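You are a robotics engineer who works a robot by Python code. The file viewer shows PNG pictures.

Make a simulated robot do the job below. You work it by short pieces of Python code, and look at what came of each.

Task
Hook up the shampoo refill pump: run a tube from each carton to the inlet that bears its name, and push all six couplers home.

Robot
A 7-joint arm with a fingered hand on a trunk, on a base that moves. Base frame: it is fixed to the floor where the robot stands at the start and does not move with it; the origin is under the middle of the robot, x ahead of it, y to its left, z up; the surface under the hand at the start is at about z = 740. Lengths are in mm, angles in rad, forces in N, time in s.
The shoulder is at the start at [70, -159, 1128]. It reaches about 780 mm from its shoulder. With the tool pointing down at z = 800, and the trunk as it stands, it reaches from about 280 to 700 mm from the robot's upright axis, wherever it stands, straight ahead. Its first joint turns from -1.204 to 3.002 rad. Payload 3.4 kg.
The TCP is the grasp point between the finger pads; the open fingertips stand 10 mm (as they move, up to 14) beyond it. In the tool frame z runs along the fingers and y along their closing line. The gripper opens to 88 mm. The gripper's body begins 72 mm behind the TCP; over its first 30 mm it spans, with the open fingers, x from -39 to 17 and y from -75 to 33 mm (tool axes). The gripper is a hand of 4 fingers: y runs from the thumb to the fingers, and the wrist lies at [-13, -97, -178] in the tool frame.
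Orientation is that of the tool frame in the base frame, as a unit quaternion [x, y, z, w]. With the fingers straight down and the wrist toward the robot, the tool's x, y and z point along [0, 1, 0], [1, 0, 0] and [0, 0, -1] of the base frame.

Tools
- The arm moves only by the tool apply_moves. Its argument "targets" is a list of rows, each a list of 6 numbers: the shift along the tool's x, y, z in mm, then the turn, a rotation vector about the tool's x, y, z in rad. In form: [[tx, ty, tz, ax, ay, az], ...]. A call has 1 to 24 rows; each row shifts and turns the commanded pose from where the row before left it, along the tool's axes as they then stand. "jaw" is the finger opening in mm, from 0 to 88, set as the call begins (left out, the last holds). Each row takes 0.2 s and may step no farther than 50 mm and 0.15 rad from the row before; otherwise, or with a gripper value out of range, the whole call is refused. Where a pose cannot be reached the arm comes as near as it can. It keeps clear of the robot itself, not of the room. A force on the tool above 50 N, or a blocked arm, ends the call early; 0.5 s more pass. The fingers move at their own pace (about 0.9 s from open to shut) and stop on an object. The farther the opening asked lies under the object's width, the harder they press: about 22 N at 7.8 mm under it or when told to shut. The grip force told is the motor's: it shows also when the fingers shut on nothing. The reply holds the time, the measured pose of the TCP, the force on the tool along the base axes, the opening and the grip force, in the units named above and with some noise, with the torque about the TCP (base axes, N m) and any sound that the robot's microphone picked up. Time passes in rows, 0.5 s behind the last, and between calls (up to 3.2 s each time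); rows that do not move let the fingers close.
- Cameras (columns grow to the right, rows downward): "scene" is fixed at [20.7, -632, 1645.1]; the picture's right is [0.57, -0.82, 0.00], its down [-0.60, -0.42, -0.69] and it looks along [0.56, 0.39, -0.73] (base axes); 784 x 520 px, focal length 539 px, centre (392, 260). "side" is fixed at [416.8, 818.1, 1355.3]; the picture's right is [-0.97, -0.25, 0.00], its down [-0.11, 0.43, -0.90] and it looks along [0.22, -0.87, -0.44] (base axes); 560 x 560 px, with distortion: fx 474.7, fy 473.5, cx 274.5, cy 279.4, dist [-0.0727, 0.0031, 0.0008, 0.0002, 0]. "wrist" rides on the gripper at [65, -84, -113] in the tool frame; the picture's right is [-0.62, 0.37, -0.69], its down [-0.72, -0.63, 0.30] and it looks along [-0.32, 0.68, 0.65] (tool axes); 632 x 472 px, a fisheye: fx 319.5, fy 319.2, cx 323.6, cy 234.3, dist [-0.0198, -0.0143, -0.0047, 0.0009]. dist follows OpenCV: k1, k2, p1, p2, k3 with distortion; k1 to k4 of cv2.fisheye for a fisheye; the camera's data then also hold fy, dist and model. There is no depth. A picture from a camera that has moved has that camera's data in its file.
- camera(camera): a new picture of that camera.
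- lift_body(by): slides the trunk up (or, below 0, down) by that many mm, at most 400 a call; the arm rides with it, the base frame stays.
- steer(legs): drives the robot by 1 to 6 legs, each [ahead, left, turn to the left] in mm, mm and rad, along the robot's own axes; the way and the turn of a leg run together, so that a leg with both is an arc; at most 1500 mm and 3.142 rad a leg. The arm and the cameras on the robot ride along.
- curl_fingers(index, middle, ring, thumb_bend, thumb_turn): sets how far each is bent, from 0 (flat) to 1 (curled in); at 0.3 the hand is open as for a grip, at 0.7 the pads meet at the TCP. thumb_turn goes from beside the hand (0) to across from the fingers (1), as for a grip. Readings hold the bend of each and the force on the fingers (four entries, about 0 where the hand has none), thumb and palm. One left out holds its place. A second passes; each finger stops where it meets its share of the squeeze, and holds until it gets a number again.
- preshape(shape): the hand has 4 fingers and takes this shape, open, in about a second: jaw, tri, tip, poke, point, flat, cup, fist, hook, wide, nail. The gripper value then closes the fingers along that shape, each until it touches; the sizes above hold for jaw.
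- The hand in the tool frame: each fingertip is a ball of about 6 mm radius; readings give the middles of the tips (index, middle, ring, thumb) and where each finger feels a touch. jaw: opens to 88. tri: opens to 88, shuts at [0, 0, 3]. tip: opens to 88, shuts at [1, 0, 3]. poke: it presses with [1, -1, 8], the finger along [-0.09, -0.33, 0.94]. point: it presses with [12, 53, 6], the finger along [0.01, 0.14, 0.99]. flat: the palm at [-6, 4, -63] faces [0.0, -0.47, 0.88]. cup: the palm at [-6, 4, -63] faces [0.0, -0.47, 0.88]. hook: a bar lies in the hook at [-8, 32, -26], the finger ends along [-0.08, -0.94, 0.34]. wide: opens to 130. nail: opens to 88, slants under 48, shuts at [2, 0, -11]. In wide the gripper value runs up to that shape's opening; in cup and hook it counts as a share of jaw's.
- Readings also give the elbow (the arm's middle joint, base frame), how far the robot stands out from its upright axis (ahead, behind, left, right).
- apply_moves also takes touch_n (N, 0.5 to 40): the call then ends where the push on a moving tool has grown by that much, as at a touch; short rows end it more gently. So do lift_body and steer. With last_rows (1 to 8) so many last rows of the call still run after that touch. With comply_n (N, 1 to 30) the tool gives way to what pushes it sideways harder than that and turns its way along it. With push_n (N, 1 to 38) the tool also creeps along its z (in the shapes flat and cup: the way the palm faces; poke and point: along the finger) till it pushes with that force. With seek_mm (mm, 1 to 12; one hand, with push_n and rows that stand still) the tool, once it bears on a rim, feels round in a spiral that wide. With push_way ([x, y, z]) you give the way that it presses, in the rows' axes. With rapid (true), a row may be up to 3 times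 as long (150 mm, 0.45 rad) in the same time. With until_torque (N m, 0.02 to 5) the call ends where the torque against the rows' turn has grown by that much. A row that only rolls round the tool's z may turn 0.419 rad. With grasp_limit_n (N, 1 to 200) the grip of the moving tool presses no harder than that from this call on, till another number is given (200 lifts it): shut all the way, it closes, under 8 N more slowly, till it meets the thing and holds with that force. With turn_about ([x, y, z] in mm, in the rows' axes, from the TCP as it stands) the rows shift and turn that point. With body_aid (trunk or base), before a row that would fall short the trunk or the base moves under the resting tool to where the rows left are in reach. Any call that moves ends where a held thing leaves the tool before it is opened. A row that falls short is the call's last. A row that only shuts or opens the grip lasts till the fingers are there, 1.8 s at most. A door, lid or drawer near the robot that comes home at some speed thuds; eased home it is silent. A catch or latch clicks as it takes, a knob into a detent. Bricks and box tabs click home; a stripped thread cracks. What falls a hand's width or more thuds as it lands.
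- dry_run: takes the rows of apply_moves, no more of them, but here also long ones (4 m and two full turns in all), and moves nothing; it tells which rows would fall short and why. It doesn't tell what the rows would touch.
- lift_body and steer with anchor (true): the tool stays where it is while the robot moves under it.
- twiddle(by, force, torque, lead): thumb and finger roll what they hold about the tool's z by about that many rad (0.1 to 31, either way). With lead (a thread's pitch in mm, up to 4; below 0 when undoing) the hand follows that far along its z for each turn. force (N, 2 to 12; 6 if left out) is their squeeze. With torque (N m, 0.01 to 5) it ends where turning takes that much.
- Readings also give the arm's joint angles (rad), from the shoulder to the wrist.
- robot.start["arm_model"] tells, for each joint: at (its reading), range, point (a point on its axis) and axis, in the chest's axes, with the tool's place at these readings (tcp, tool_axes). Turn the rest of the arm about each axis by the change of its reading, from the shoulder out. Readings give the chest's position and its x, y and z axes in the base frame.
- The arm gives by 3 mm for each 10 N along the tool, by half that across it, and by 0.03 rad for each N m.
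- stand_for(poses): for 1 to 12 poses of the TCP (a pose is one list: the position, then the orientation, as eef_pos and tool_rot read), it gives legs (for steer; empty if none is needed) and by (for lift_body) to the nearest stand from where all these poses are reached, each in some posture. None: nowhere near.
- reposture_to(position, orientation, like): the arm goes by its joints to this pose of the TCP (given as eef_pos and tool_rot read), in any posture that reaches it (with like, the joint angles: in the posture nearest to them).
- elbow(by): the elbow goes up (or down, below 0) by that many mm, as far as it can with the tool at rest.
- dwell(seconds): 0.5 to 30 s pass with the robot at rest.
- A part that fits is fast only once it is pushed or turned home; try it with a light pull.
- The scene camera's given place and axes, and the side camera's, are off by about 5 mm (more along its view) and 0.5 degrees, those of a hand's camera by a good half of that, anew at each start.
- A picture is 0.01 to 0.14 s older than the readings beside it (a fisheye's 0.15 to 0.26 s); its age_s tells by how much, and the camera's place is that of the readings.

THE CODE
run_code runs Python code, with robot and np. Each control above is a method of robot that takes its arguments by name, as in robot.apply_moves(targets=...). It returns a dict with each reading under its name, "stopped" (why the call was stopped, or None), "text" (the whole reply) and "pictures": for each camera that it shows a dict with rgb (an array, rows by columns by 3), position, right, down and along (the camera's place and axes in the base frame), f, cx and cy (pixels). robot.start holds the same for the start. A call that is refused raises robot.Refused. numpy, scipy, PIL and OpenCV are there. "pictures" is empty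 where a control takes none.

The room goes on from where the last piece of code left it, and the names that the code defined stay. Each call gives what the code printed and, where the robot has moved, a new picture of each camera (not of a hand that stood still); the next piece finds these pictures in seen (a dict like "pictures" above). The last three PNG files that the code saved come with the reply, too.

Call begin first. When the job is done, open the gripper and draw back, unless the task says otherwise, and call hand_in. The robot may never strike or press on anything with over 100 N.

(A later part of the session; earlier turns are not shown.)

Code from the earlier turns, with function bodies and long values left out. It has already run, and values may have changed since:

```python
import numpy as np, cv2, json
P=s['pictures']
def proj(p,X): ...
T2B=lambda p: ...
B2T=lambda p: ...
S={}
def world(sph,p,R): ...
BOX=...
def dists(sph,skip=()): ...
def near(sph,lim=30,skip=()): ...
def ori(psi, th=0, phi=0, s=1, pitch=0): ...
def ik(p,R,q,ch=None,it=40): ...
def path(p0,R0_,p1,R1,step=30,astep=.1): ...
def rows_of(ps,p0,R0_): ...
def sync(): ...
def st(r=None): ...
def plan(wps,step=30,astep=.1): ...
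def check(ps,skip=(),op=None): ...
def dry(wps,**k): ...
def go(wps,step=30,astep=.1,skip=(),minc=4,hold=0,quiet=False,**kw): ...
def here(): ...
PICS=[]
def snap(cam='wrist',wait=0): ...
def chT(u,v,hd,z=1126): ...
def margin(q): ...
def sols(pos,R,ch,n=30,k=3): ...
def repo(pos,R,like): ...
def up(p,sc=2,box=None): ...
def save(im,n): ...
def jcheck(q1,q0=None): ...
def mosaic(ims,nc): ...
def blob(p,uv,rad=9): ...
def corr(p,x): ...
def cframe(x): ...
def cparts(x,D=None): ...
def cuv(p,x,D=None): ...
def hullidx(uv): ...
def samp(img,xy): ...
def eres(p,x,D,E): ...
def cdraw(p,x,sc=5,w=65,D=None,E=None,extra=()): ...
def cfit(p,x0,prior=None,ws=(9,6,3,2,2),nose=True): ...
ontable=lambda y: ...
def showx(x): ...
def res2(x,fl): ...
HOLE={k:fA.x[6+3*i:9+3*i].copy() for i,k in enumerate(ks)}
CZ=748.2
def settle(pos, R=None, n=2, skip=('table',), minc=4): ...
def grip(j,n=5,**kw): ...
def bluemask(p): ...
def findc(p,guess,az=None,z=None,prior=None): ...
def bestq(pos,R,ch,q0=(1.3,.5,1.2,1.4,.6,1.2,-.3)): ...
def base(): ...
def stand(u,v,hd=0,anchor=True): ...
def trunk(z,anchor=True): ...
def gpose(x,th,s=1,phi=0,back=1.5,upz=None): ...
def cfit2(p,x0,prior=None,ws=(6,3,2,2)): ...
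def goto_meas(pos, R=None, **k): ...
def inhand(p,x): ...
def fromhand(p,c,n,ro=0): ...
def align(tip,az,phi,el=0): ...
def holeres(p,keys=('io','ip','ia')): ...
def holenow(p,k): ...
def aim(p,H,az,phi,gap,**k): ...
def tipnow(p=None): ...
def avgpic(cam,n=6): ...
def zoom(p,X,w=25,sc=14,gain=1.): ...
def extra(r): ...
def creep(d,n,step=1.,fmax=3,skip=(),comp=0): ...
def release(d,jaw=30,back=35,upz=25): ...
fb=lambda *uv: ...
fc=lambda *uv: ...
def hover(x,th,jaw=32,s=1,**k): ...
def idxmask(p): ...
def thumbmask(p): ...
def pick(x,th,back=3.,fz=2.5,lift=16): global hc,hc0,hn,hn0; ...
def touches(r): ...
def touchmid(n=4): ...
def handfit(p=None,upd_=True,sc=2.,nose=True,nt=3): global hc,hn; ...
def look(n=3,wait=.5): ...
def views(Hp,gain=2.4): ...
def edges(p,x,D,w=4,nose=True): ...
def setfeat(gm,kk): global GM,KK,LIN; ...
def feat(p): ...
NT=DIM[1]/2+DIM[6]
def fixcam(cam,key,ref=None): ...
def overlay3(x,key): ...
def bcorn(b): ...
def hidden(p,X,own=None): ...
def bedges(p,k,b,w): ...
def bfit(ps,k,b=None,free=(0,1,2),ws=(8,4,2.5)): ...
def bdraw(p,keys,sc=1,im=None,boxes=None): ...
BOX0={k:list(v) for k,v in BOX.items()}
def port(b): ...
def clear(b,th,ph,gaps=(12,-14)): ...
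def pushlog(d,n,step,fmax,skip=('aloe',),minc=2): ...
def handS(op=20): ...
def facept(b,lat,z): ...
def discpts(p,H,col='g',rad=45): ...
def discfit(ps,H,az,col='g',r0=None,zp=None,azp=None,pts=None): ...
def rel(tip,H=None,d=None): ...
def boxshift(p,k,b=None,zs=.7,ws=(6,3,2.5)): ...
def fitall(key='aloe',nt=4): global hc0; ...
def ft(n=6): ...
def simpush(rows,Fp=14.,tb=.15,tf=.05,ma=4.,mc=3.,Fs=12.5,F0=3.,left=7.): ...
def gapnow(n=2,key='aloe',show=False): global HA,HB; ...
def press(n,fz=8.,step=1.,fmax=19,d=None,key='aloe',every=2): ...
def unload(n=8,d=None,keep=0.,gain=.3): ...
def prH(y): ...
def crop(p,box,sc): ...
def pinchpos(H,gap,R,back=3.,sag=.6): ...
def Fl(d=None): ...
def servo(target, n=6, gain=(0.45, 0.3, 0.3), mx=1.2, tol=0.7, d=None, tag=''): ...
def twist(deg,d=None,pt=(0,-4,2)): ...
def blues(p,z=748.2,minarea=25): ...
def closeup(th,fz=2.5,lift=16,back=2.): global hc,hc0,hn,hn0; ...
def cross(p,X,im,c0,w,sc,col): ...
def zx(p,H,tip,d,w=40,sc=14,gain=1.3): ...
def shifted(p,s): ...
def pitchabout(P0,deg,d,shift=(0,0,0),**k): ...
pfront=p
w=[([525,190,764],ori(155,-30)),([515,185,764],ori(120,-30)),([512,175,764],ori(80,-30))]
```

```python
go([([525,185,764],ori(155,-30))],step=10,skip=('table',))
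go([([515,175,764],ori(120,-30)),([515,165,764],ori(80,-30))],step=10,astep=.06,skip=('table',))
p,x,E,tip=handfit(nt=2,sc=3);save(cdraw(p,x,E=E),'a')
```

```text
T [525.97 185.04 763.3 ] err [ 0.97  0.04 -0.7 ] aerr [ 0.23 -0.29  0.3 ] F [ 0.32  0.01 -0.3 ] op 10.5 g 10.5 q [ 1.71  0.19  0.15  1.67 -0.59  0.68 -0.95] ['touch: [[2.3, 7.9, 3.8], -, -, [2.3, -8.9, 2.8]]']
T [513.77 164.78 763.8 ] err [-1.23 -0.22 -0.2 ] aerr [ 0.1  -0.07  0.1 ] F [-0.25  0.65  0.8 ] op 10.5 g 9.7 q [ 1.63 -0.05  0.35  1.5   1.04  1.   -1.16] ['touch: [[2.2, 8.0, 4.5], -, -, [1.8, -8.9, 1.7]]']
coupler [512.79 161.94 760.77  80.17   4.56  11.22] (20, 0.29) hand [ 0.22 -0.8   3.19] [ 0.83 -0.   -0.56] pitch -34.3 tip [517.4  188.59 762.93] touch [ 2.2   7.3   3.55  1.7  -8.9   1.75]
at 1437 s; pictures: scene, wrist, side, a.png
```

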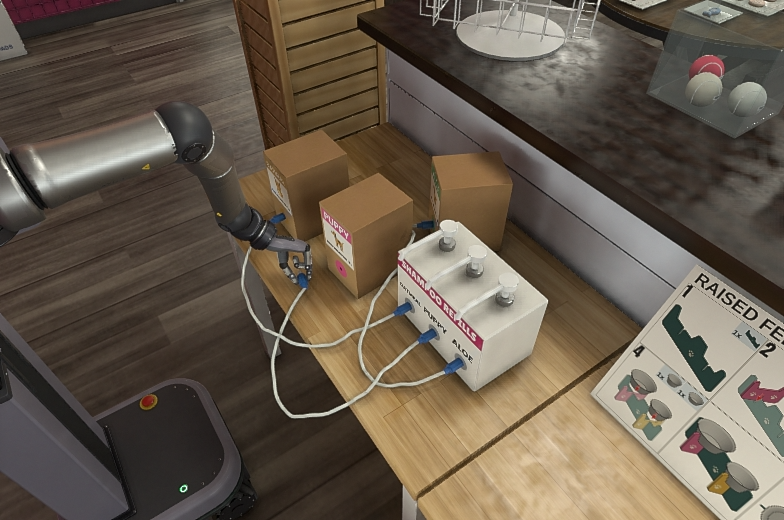

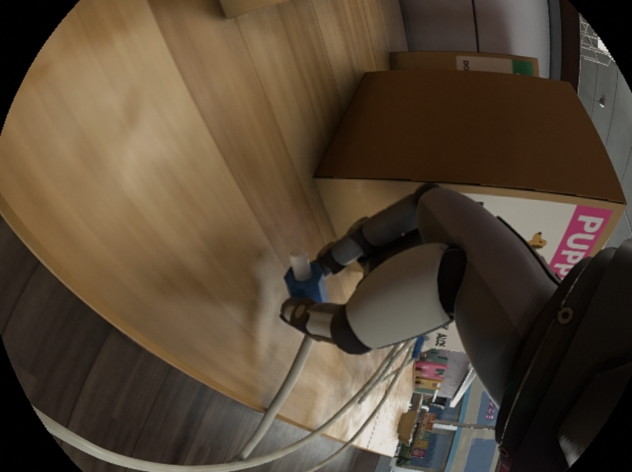

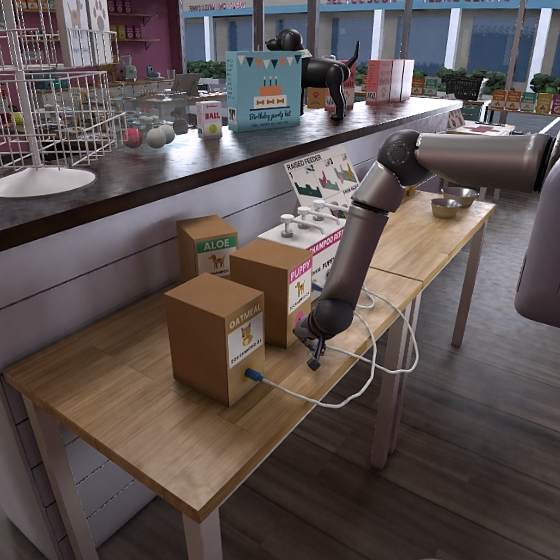

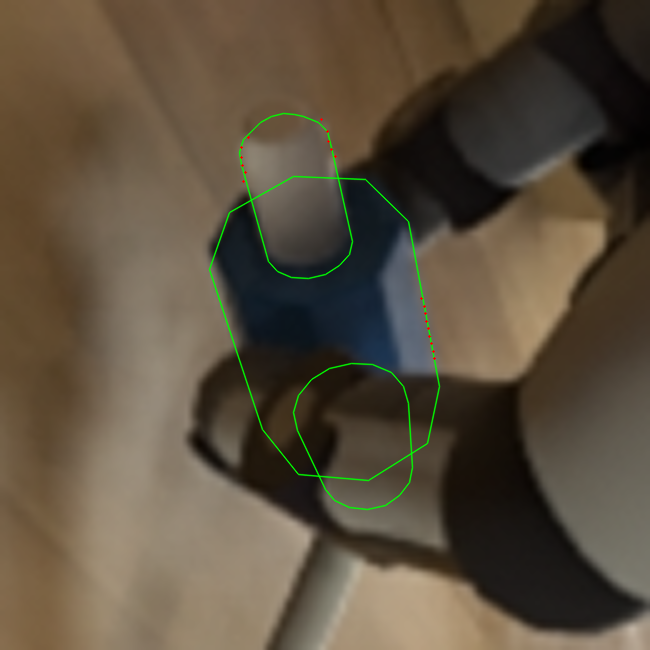

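```python
piv=np.array([1.0,-.8,3.])
def pv(c,th,az=80):
    R=ori(az,th);return np.array(c)-B2T(R@piv),R
c=np.array([520,180,754.])
dry([pv(c,-32),pv(c-[0,0,6],0),pv(c-[0,0,6],28)],skip=('table',))
go([pv(c,-32)],step=8,skip=('table',),hold=3)
for i in range(12):
    F=S['r']['mean force'][2];print(i,B2T(S['p']+S['cR']@piv),S['r']['mean force'],S['r']['finger forces'])
    if F>2.0: break
    go([(here()-[0,0,1.],None)],skip=('table',),minc=2,hold=3,quiet=True)
st()
```

```text
({'puppy': (28.8, 4)}, 0.001, array([ 1.37,  0.71,  0.75,  1.59, -0.31,  0.48, -0.27]))
every row is in reach
fingertips at the last pose, as now bent (base frame): [[560.0, -21.0, 747.0], [532.0, -43.0, 790.0], [523.0, -55.0, 788.0], [539.0, -10.0, 749.0]]
T [521.66 181.47 756.6 ] err [ 0.74  0.88 -0.47] aerr [ 0.27 -0.15  0.14] F [-0.31  0.18 -0.32] op 10.5 g 10.1 q [ 1.57 -0.1   0.36  1.39  1.11  1.03 -1.23] ['touch: [[0.9, 7.7, 4.0], -, -, [1.8, -10.1, 1.6]]']
0 [520.74 180.88 753.53] [-0.23, 0.28, -0.32] [9.5, 0.1, 0.1, 0.0, 9.5, 0.1]
1 [519.5  180.2  753.63] [0.07, -0.09, 0.23] [9.5, 0.1, 0.1, 0.0, 9.4, 0.0]
2 [520.04 179.33 752.03] [0.03, -0.49, 0.05] [9.8, 0.1, 0.1, 0.1, 9.9, 0.0]
3 [521.37 179.51 750.53] [-0.15, -0.01, -0.15] [9.8, 0.1, 0.0, 0.1, 9.8, 0.0]
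4 [521.12 180.17 749.83] [0.32, 0.3, -0.24] [10.2, 0.0, 0.0, 0.1, 10.3, 0.0]
5 [520.03 179.65 747.73] [-0.02, -0.06, 0.11] [10.3, 0.1, 0.0, 0.1, 10.2, 0.1]
6 [519.95 178.44 748.63] [0.44, 0.09, 0.09] [10.1, 0.1, 0.1, 0.0, 10.1, 0.1]
7 [519.38 179.4  746.83] [0.21, -0.12, 0.99] [11.2, 0.0, 0.1, 0.1, 9.9, 0.1]
8 [519.43 181.24 747.83] [0.3, -0.11, 5.94] [23.6, 0.1, 0.0, 0.0, 24.8, 0.0]
T [520.34 181.83 750.9 ] err [-0.57  1.24  1.83] aerr [ 0.39 -0.39  0.15] F [0.32 0.   5.94] op 9.0 g 21.5 q [ 1.55 -0.11  0.36  1.37  1.1   1.03 -1.23] ['touch: [[1.6, 9.3, 3.6], -, -, [2.2, -9.3, 3.5]]']
at 1447 s; pictures: scene, wrist, side
```

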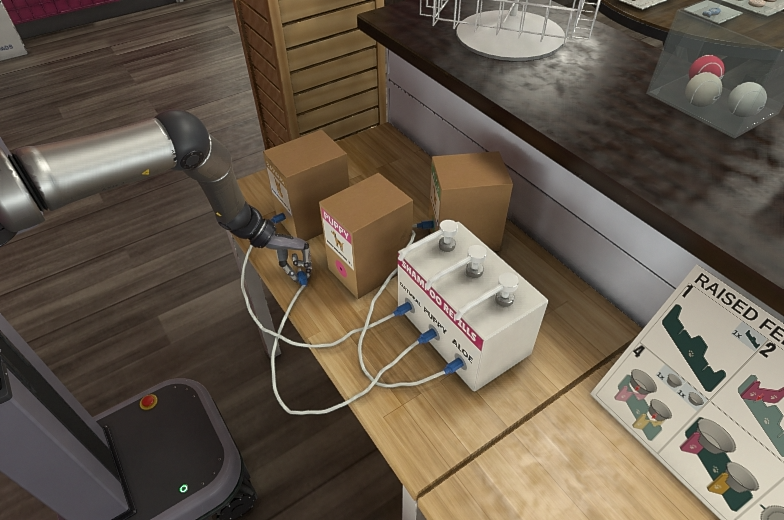

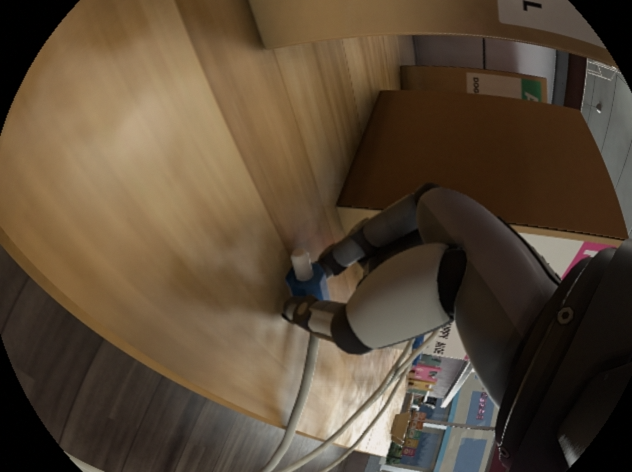

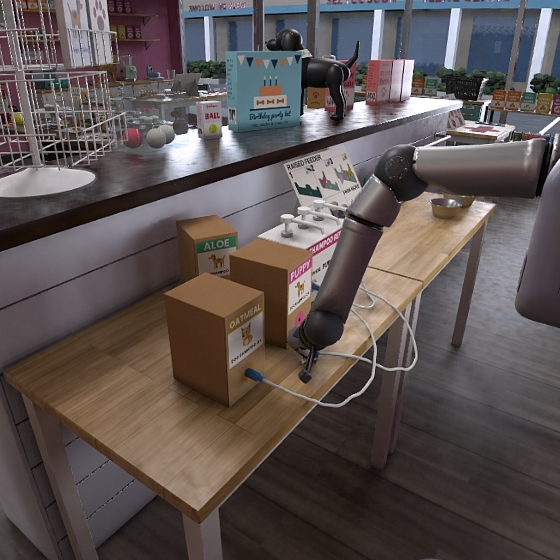

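```python
c=B2T(S['cp']+S['cR']@piv)+[0,0,1.6];print(c)
go([pv(c,-32)],step=8,skip=('table',),hold=3)
grip(0,5,grasp_limit_n=3)
for th in (-26,-20,-14,-8,-2):
    go([pv(c,th)],step=8,astep=.04,skip=('table',),hold=3,quiet=True)
    r=S['r'];F=r['mean force'][2];print(th,c[2],B2T(S['p']+S['cR']@piv),r['mean force'],r['grasp_force'],r['opening'],extra(r),touches(r))
    c[2]+=np.clip((F-1.0)*.3,-.3,1.)
p=look();x2,E,q=cfit2(p,[520,180,748.5,np.radians(80),0,0],lambda y:[(y[2]-CZ)*.5],ws=(9,6,3,2));print(showx(x2),q,inhand(p,x2));save(cdraw(p,x2,E=E),'a')
```

```text
[520.  180.  747.6]
T [520.  180.2 750.6] err [-0.92 -0.39 -0.07] aerr [ 0.28 -0.08  0.39] F [0.08 0.51 2.92] op 9.0 g 22.3 q [ 1.55 -0.1   0.36  1.37  1.1   1.03 -1.23] ['touch: [[1.1, 9.2, 4.7], -, -, [1.8, -8.9, 3.2]]']
T [519.86 179.72 750.4 ] err [-1.05 -0.87 -0.27] aerr [ 0.29 -0.12  0.24] F [-0.03  0.45  2.04] op 12.4 g 3.0 q [ 1.55 -0.1   0.36  1.37  1.1   1.03 -1.23] ['touch: [[-0.1, 9.7, 3.8], -, -, [0.2, -9.1, 2.9]]']
  tips [[-0.2, 11.8, 4.0], [-7.2, -2.9, -46.8], [-20.4, -5.5, -51.6], [0.7, -13.7, 2.5]] [4.0, 0.0, 0.0, 0.1, 3.9, 0.1]
-26 747.6 [518.73 179.88 747.27] [-0.12, -0.87, 2.08] 2.7 10.4 [] [[1.3, 11.1, 6.9], None, None, [-0.6, -9.3, 2.3]]
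-20 747.924 [519.38 180.33 748.34] [-0.35, 0.21, 0.44] 3.3 10.3 [] [[0.5, 8.4, 4.0], None, None, [-0.1, -9.1, 3.1]]
-14 747.756 [519.32 179.85 749.05] [-0.24, 0.47, 0.64] 3.8 10.4 [] [[0.0, 8.1, 4.4], None, None, [-0.3, -9.3, 3.1]]
-8 747.648 [520.01 180.2  748.39] [0.22, -0.03, 2.1] 3.0 10.3 [] [[0.8, 11.0, 7.3], None, None, [-0.7, -9.0, 2.6]]
-2 747.9780000000001 [519.95 180.26 748.77] [-0.18, 0.3, 0.45] 2.9 10.3 [] [[1.3, 9.0, 3.7], None, None, [0.2, -9.3, 2.7]]
[520.28 178.27 749.47  81.99   8.65   2.03] (58, 0.43) (array([-0.62,  0.69,  2.62]), array([ 0.98, -0.03, -0.18]))
at 1458 s; pictures: scene, wrist, side, a.png
```

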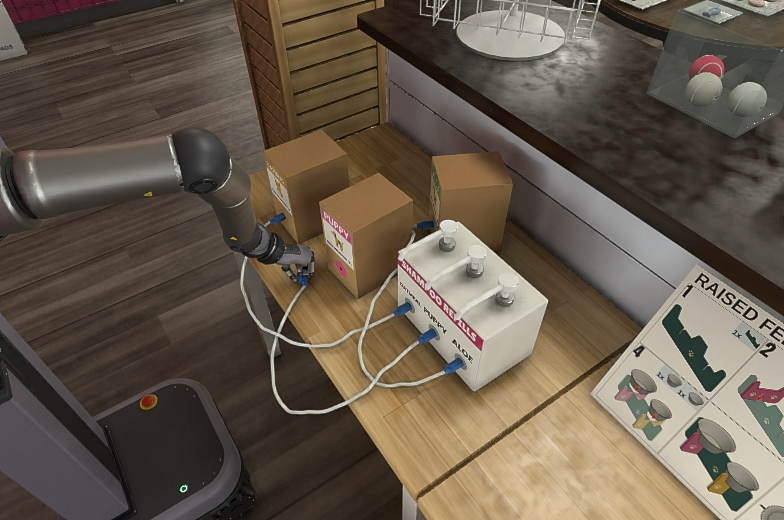

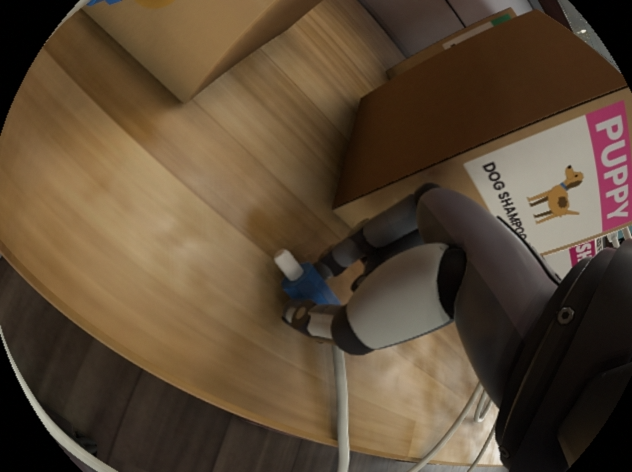

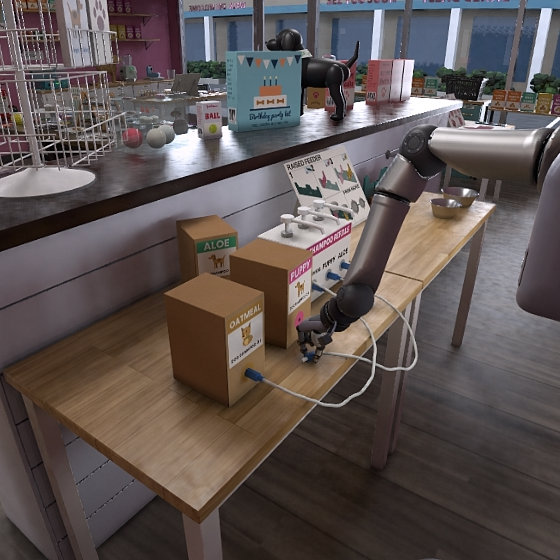

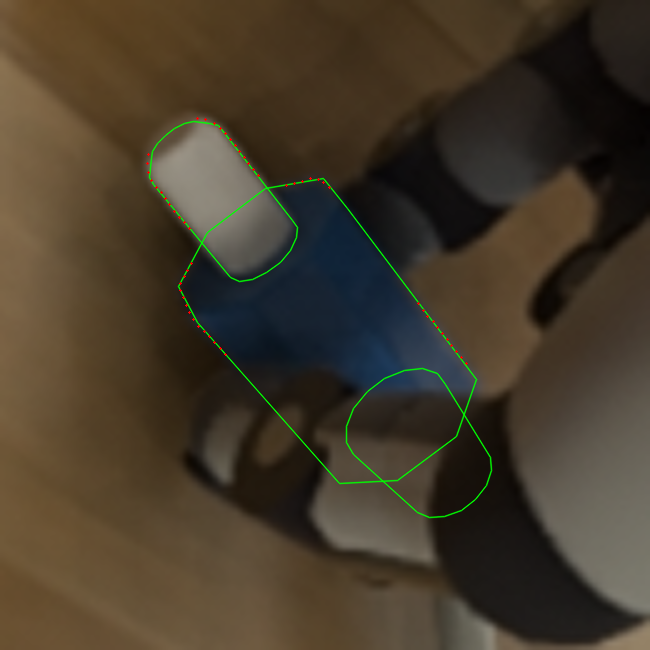

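```python
for th in (4,10,16,22,27,32):
    go([pv(c,th)],step=8,astep=.04,skip=('table',),hold=3,quiet=True)
    r=S['r'];F=r['mean force'][2];print(th,c[2],B2T(S['p']+S['cR']@piv),r['mean force'],r['grasp_force'],r['opening'],extra(r),touches(r))
    c[2]+=np.clip((F-1.0)*.3,-.3,1.)
p=look();x2,E,q=cfit2(p,[520,179,749,np.radians(81),0.1,0],lambda y:[(y[2]-CZ)*.5],ws=(9,6,3,2));print(showx(x2),q,inhand(p,x2));save(cdraw(p,x2,E=E),'a')
```

```text
4 747.8130000000001 [517.28 179.86 747.48] [0.5, 0.23, 0.35] 2.6 10.3 [] [[1.0, 8.6, 4.0], None, None, [0.7, -9.4, 1.7]]
10 747.618 [519.97 179.66 748.32] [-0.09, 0.2, 0.39] 2.6 10.5 [] [[-0.2, 9.4, 3.8], None, None, [0.2, -8.9, 2.0]]
16 747.4350000000001 [520.32 179.73 748.49] [0.05, -0.74, 1.81] 3.1 10.5 [] [[-1.0, 10.0, 6.5], None, None, [-0.1, -9.2, 2.0]]
22 747.6780000000001 [520.41 180.43 748.79] [-0.74, 0.24, 1.65] 3.5 10.5 [] [[0.1, 9.0, 5.3], None, None, [0.0, -9.2, 2.0]]
27 747.8730000000002 [519.86 179.34 748.38] [0.35, 0.06, 1.74] 3.1 10.6 [] [[0.5, 9.7, 5.1], None, None, [0.1, -9.3, 1.6]]
32 748.0950000000001 [519.78 179.26 748.49] [-0.4, 0.11, 1.83] 2.6 10.3 [] [[-0.2, 8.9, 5.2], None, None, [0.9, -9.3, 2.3]]
[518.45 178.87 751.62  78.26   2.31  10.06] (75, 0.24) (array([ 1.42, -0.83,  0.31]), array([0.87, 0.03, 0.5 ]))
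at 1468 s; pictures: scene, wrist, side, a.png
```

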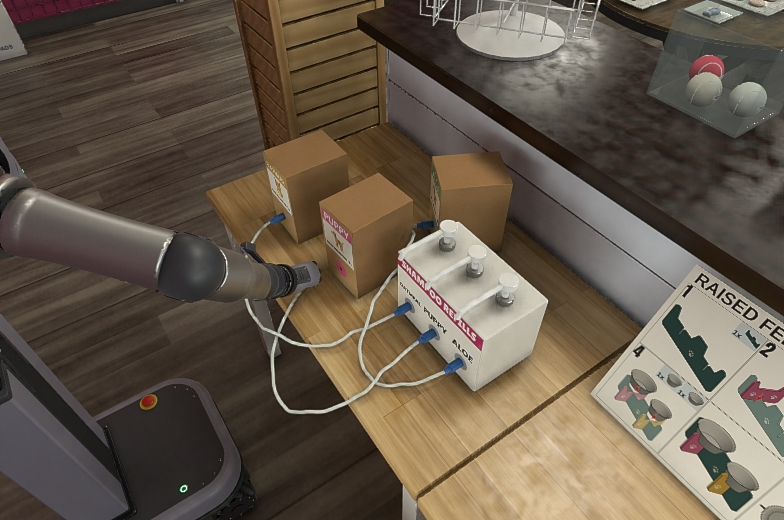

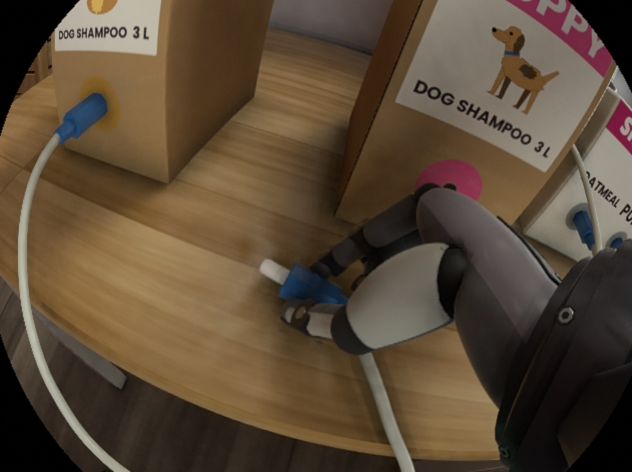

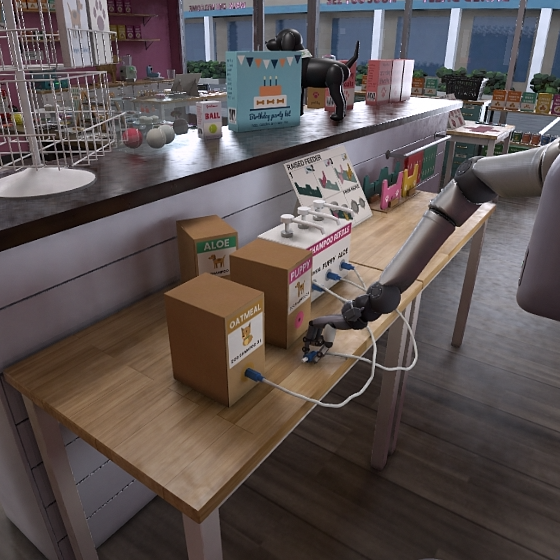

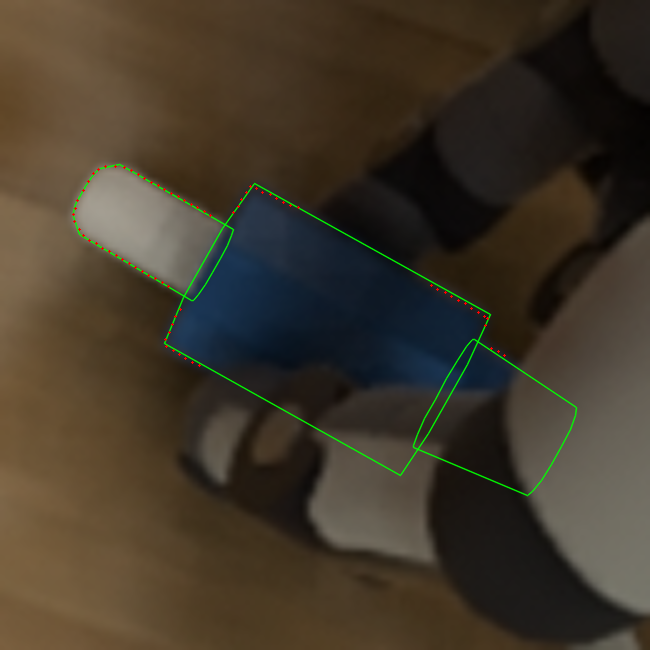

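```python
grip(0,6,grasp_limit_n=200)
go([(here()+[0,0,20],None)],step=6,skip=('table',),minc=2)
t=np.radians(28);hn0=np.array([np.cos(t),0,np.sin(t)]);hc0=np.array([0,-.5,1.5]);hc,hn=hc0.copy(),hn0.copy()
p,x,E,tip=handfit(sc=3,nt=4);hc0,hn0=hc.copy(),hn.copy();save(cdraw(p,x,E=E),'a')
```

```text
T [520.09 176.6  750.1 ] err [-0.28 -0.86 -0.01] aerr [ 0.36 -0.   -0.02] F [-0.21 -0.12  0.74] op 9.5 g 10.1 q [ 1.26  0.76  0.87  1.54 -0.48  0.42 -0.18] ['touch: [[2.1, 9.2, 4.7], -, -, [2.0, -8.3, 1.8]]']
  tips [[2.0, 11.3, 3.5], [-6.6, -2.0, -48.6], [-21.3, -4.1, -55.5], [1.5, -12.0, 1.8]] [9.6, 0.0, 0.1, 0.0, 10.0, 0.0]
T [519.33 178.02 769.3 ] err [-1.03  0.56 -0.81] aerr [ 0.36 -0.   -0.02] F [ 0.34 -0.62  0.4 ] op 9.4 g 9.8 q [ 1.34  0.78  0.82  1.61 -0.41  0.43 -0.21] ['touch: [[1.8, 9.1, 4.1], -, -, [0.9, -8.2, 2.1]]']
coupler [519.79 179.34 768.52  79.38   6.41   6.53] (77, 0.18) hand [2.01 0.67 0.79] [0.9  0.01 0.44] pitch 25.9 tip [524.76 205.85 771.55] touch [ 2.35  9.3   3.85  1.88 -7.95  2.25]
at 1474 s; pictures: scene, wrist, side, a.png
```

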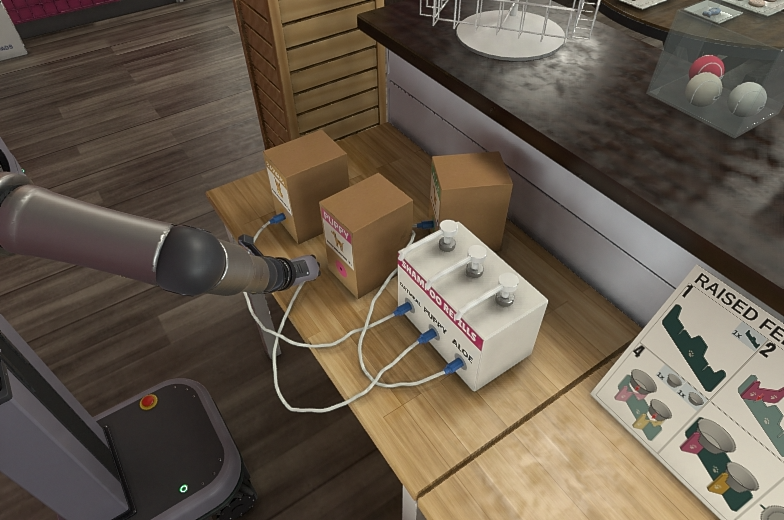

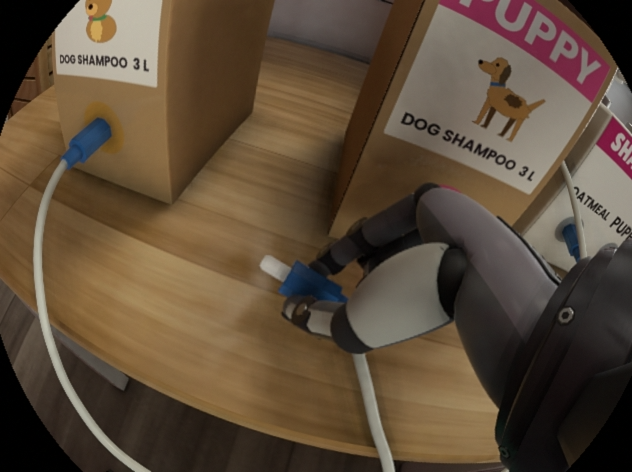

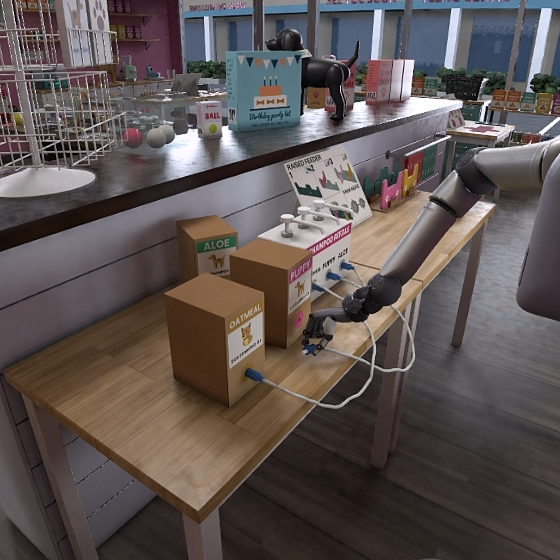

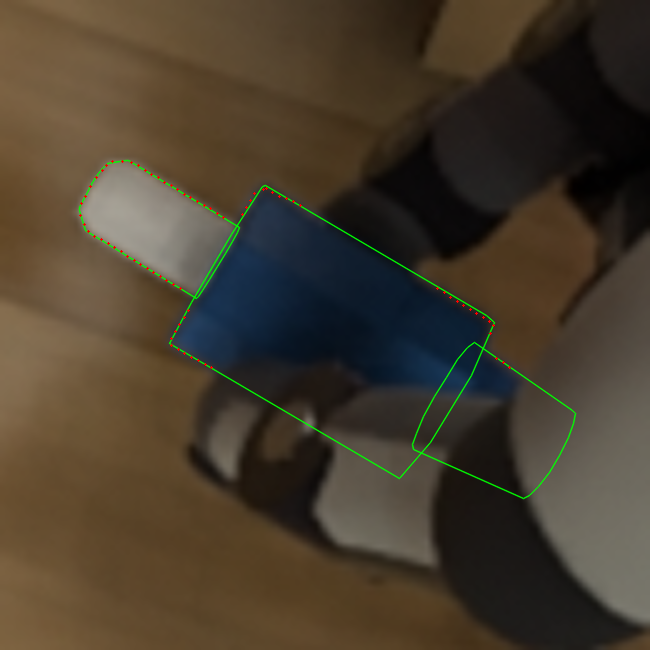

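```python
HB=np.array(HOLE['cp']);azB=4.4;dA=np.array([np.cos(np.radians(azB)),np.sin(np.radians(azB)),0]);lA=np.array([-dA[1],dA[0],0])
w=[([520,165,788],ori(65,26)),([522,135,790],ori(30,26,-2)),align(HB-dA*30,azB,-3)]
dry(w+[align(HB+dA*14.3,azB,-3)],skip=('table',))
for ph in (-3,-8,-12,3):
    pos,R=align(HB+dA*15,azB,ph);print(ph,check([(T2B(pos),R)],('table',))[0])
go(w,step=10,astep=.06,skip=('table',))
p,x,E,tip=handfit(nt=4);rel(tip,HB,dA);Hn=holenow(p,'cp');print(Hn);save(zx(p,Hn,tip,dA,w=50,sc=9),'a')
```

```text
({'puppy': (10.6, 26)}, 0.001, array([ 1.31,  0.43,  1.  ,  1.37,  0.71,  1.37, -0.13]))
every row is in reach
fingertips at the last pose, as now bent (base frame): [[577.0, -105.0, 788.0], [551.0, -82.0, 831.0], [537.0, -76.0, 830.0], [582.0, -82.0, 788.0]]
-3 {'puppy': (9.9, 26)}
-8 {'oat': (25.2, 56), 'puppy': (9.9, 26)}
-12 {'oat': (16.5, 56), 'puppy': (9.9, 26)}
3 {'puppy': (8.5, 55)}
T [525.63 114.41 788.9 ] err [-3.21 -0.23 -1.26] aerr [0.11 0.2  0.36] F [-0.4  -0.36  0.7 ] op 8.7 g 10.2 q [ 1.32  0.52  0.97  1.58  0.65  1.46 -0.02] ['touch: [[0.0, 9.1, 4.1], -, -, [0.0, -8.1, 2.6]]']
coupler [526.79 113.7  788.25   2.22  -0.69   2.53] (72, 0.24) hand [0.66 0.61 1.24] [0.89 0.04 0.45] pitch 26.5 tip [553.91 114.75 787.92] touch [-0.17  9.25  4.1  -0.38 -8.03  2.8 ]
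tip-hole along,left,z [-34.3   -1.17  -2.44]
[587.68 119.12 789.81]
at 1482 s; pictures: scene, wrist, side, a.png
```

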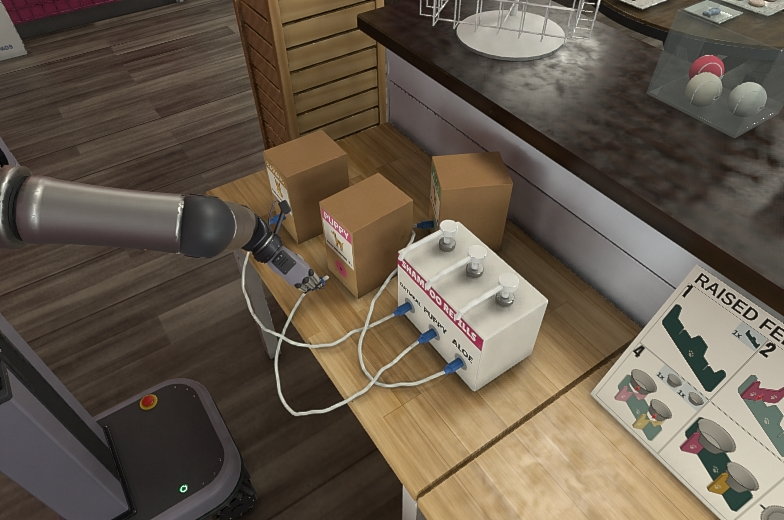

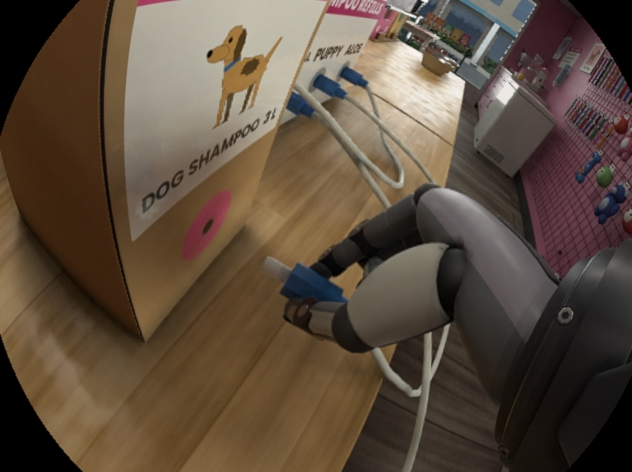

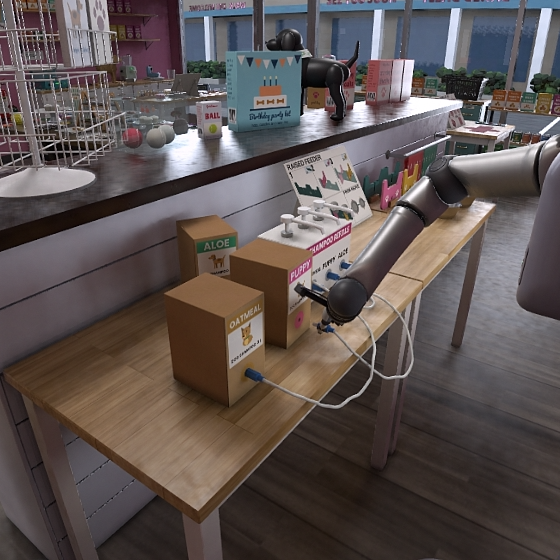

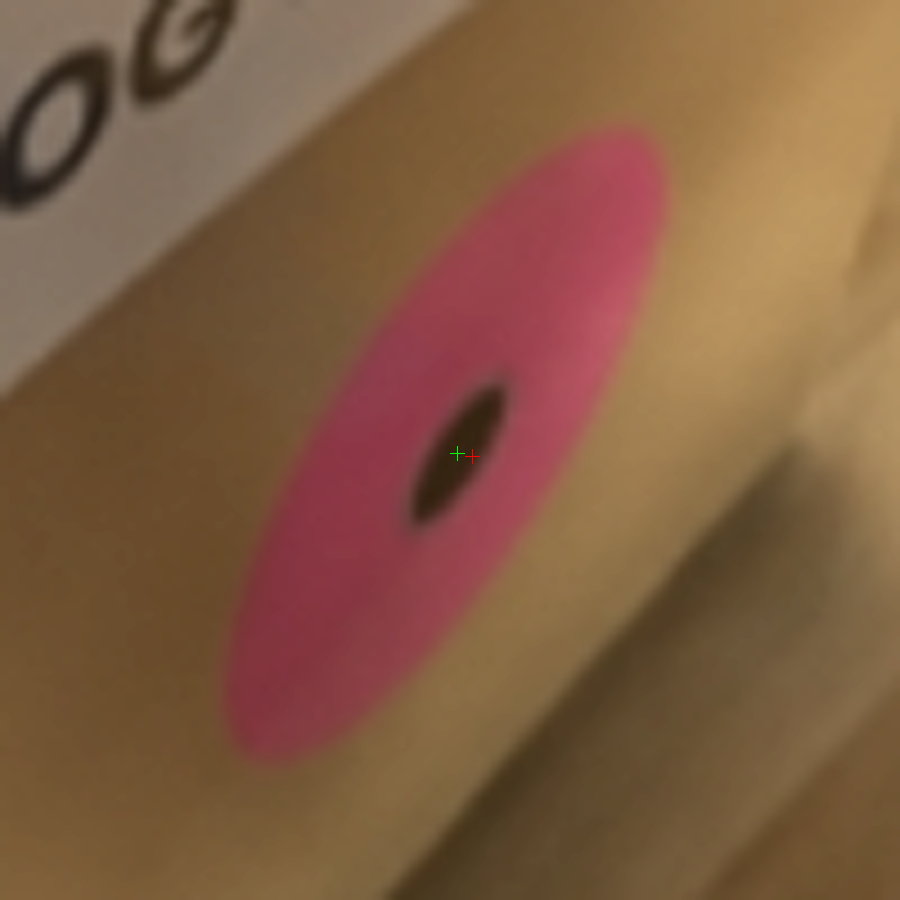

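```python
print([ (j['range']) for j in robot.start['arm_model']['joints']] if 'joints' in robot.start['arm_model'] else robot.start['arm_model'])
pA=p
f1=discfit([pfront],HB,azB,col='p');f2=discfit([pA],HB,azB,col='p',r0=f1[4]);f3=discfit([pfront,pA],HB,azB,col='p')
bb=bfit([pA],'puppy');print(port(bb));bb2=bfit([pA,pfront,PICS[-2]],'puppy');print(port(bb2))
save(np.hstack(overlay3(x,'cp')),'a')
```

```text
{'at': [2.9051, -0.14294, 0.02199, 1.74585, 0.15219, -0.51225, -0.00873], 'range': [[-1.15192, 2.96706], [-0.40143, 2.56563], [-2.56563, 2.56563], [0.03491, 2.51327], [-2.86234, 2.86234], [-2.00713, 2.00713], [-3.00197, 3.00197]], 'point': [[69.5, -91.4, 0.4], [69.5, -158.0, 0.4], [88.9, -146.0, 81.2], [162.0, -117.4, 262.8], [259.0, -113.6, 251.2], [441.1, -114.3, 171.6], [474.3, -114.3, 127.6]], 'axis': [[0.0, -1.0, 0.0007], [0.9723, -0.0002, -0.2338], [0.2314, 0.1431, 0.9623], [-0.0547, 0.9895, -0.134], [0.9162, -0.0036, -0.4008], [-0.0061, -1.0, -0.005], [0.6022, 0.0003, -0.7984]], 'slides': [False, False, False, False, False, False, False], 'tcp': [538.1, -101.6, -6.2], 'tool_axes': [[-0.0009, 1.0, -0.0003], [1.0, 0.0009, 0.0005], [0.0005, -0.0003, -1.0]]}
disc [587.04 119.93 790.42   3.45  20.4 ] 0.09
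disc [588.41 118.77 789.03   3.68  20.4 ] 0.11
disc [587.76 119.76 790.23   4.02  20.48] 0.11
puppy [661.2  123.5    3.76  72.76  56.58 740.   939.58] 43 0.13
[588.6  118.73 790.1 ]
puppy [661.65 124.33   4.41  72.76  56.58 740.   939.58] 83 0.7
[589.1  118.73 790.1 ]
at 1482 s; pictures: a.png
```

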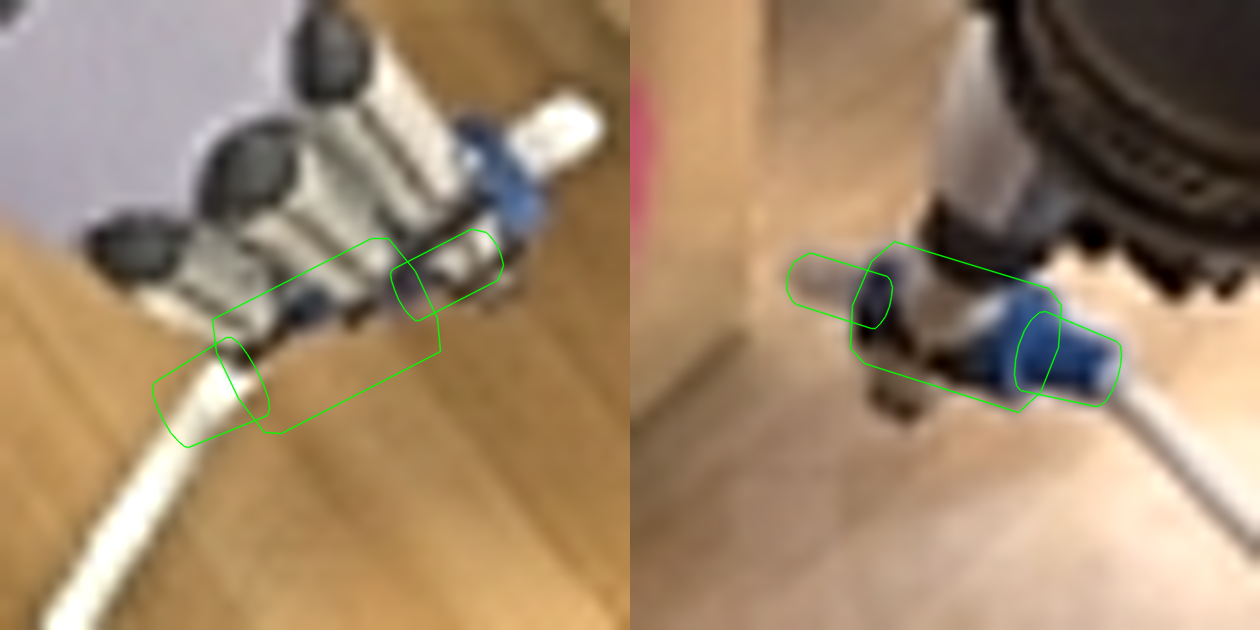

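```python
q=avgpic('scene',4);print(proj(q,T2B(HOLE['cp'])),proj(P['scene'],T2B(HOLE['cp'])))
q0=fixcam('scene','cp');print(proj(q0,T2B(HOLE['cp'])))
save(zoom(q,HB-dA*20,35,12,1.5),'a')
```

```text
[341.26 270.14] [341.26 270.14]
[334.3 276.6]
at 1482 s; pictures: a.png
```

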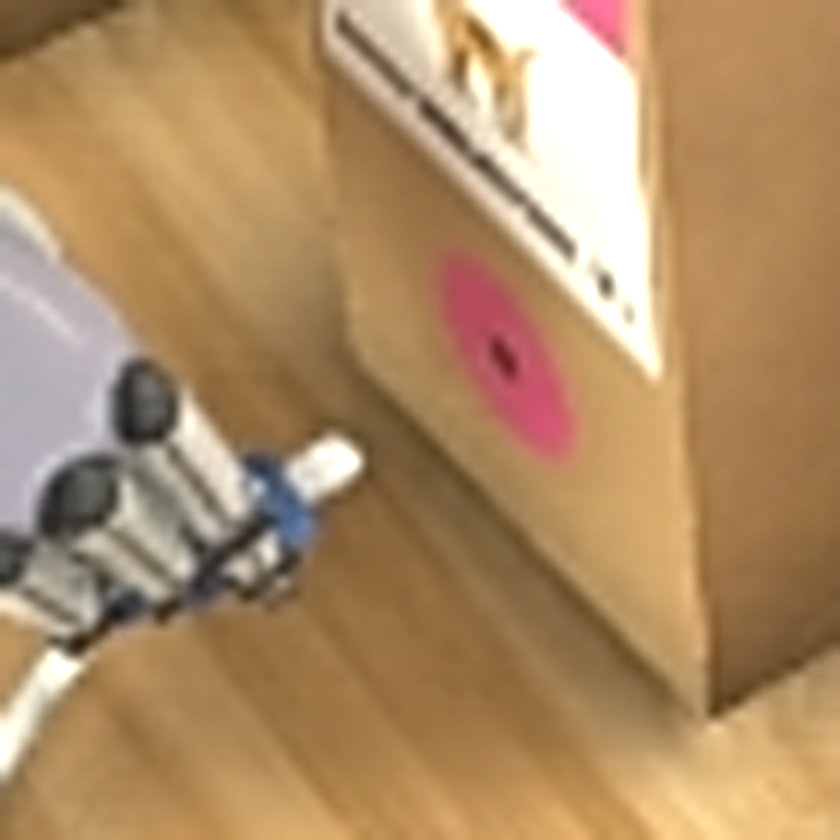

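```python
REF={'scene':avgpic('scene',8),'side':avgpic('side',8)}
HB=np.array([587.9,119.4,790.0]);HOLE['cp']=HB.copy();azB=4.0;dA=np.array([np.cos(np.radians(azB)),np.sin(np.radians(azB)),0]);lA=np.array([-dA[1],dA[0],0]);BOX['puppy']=[661.4,124.3,4.0]+list(BOX['puppy'][3:])
def regc(cam):
    r0=REF[cam];uv=proj(r0,T2B(HOLE['cp']))
    g=cv2.GaussianBlur(r0['rgb'][...,0].astype(float),(0,0),.5);x_,y_=uv.round().astype(int);s=g[y_-3:y_+4,x_-3:x_+4]
    j,i=np.unravel_index(s.argmin(),s.shape);cx_,cy_=x_-3+i,y_-3+j;s=g[cy_-2:cy_+3,cx_-2:cx_+3];w=np.maximum(np.median(s)-8-s,0);yy,xx=np.mgrid[-2:3,-2:3]
    c=np.array([cx_+(w*xx).sum()/w.sum(),cy_+(w*yy).sum()/w.sum()]);return c-uv
SH={c:regc(c) for c in REF};print(SH)
def ov(x,w=21,sc=15):
    o=[]
    for cam in ('scene','side'):
        q=shifted(avgpic(cam,6),SH[cam]);q['rgb']=np.clip(q['rgb']*(1.0 if cam=='scene' else 1.6),0,255).astype(np.uint8)
        uv=cuv(q,x,None);c=proj(q,T2B(x[:3]+cframe(x)[1]*NT)).round().astype(int);x0,y0=c[0]-w,c[1]-w
        im=up(q,sc,(x0,y0,x0+2*w,y0+2*w)).copy();f_=lambda a:((np.array(a)-[x0,y0]+.5)*sc-.5).round().astype(np.int32)
        for a in uv: cv2.polylines(im,[f_(a[hullidx(a)])],True,(0,255,0),1,cv2.LINE_AA)
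        cv2.drawMarker(im,tuple(int(a) for a in f_(proj(q,T2B(HB)))),(255,255,0),cv2.MARKER_CROSS,14,1)
        cv2.line(im,tuple(int(a) for a in f_(proj(q,T2B(HB-dA*2)))),tuple(int(a) for a in f_(proj(q,T2B(HB-dA*60)))),(0,255,255),1,cv2.LINE_AA)
        o.append(im)
    return np.hstack(o)
aim(p,HB,azB,-4,14,skip=('table',),hold=2)
p,x,E,tip=handfit(nt=4);rel(tip,HB,dA);Hn=holenow(p,'cp');print(Hn);save(zx(p,Hn,tip,dA,w=50,sc=9),'a');save(ov(x),'b')
```

```text
{'scene': array([-0.57, -1.71]), 'side': array([-0.96, -1.79])}
T [548.12 115.47 792.4 ] err [-0.76 -1.98  0.51] aerr [ 0.55 -0.19  0.19] F [-0.17 -0.08 -0.22] op 8.7 g 9.5 q [ 1.35  0.5   0.96  1.54  0.65  1.44 -0.06] ['touch: [[-0.1, 9.7, 4.0], -, -, [-0.7, -8.2, 2.9]]']
coupler [548.88 117.48 791.41   5.86   1.07   4.51] (59, 0.36) hand [1.13 0.43 0.91] [0.9  0.02 0.43] pitch 25.7 tip [575.86 120.25 791.92] touch [-0.08  9.08  4.    0.03 -8.22  2.8 ]
tip-hole along,left,z [-11.95   1.69   1.92]
[588.15 119.32 790.14]
at 1486 s; pictures: scene, wrist, side, a.png, b.png
```

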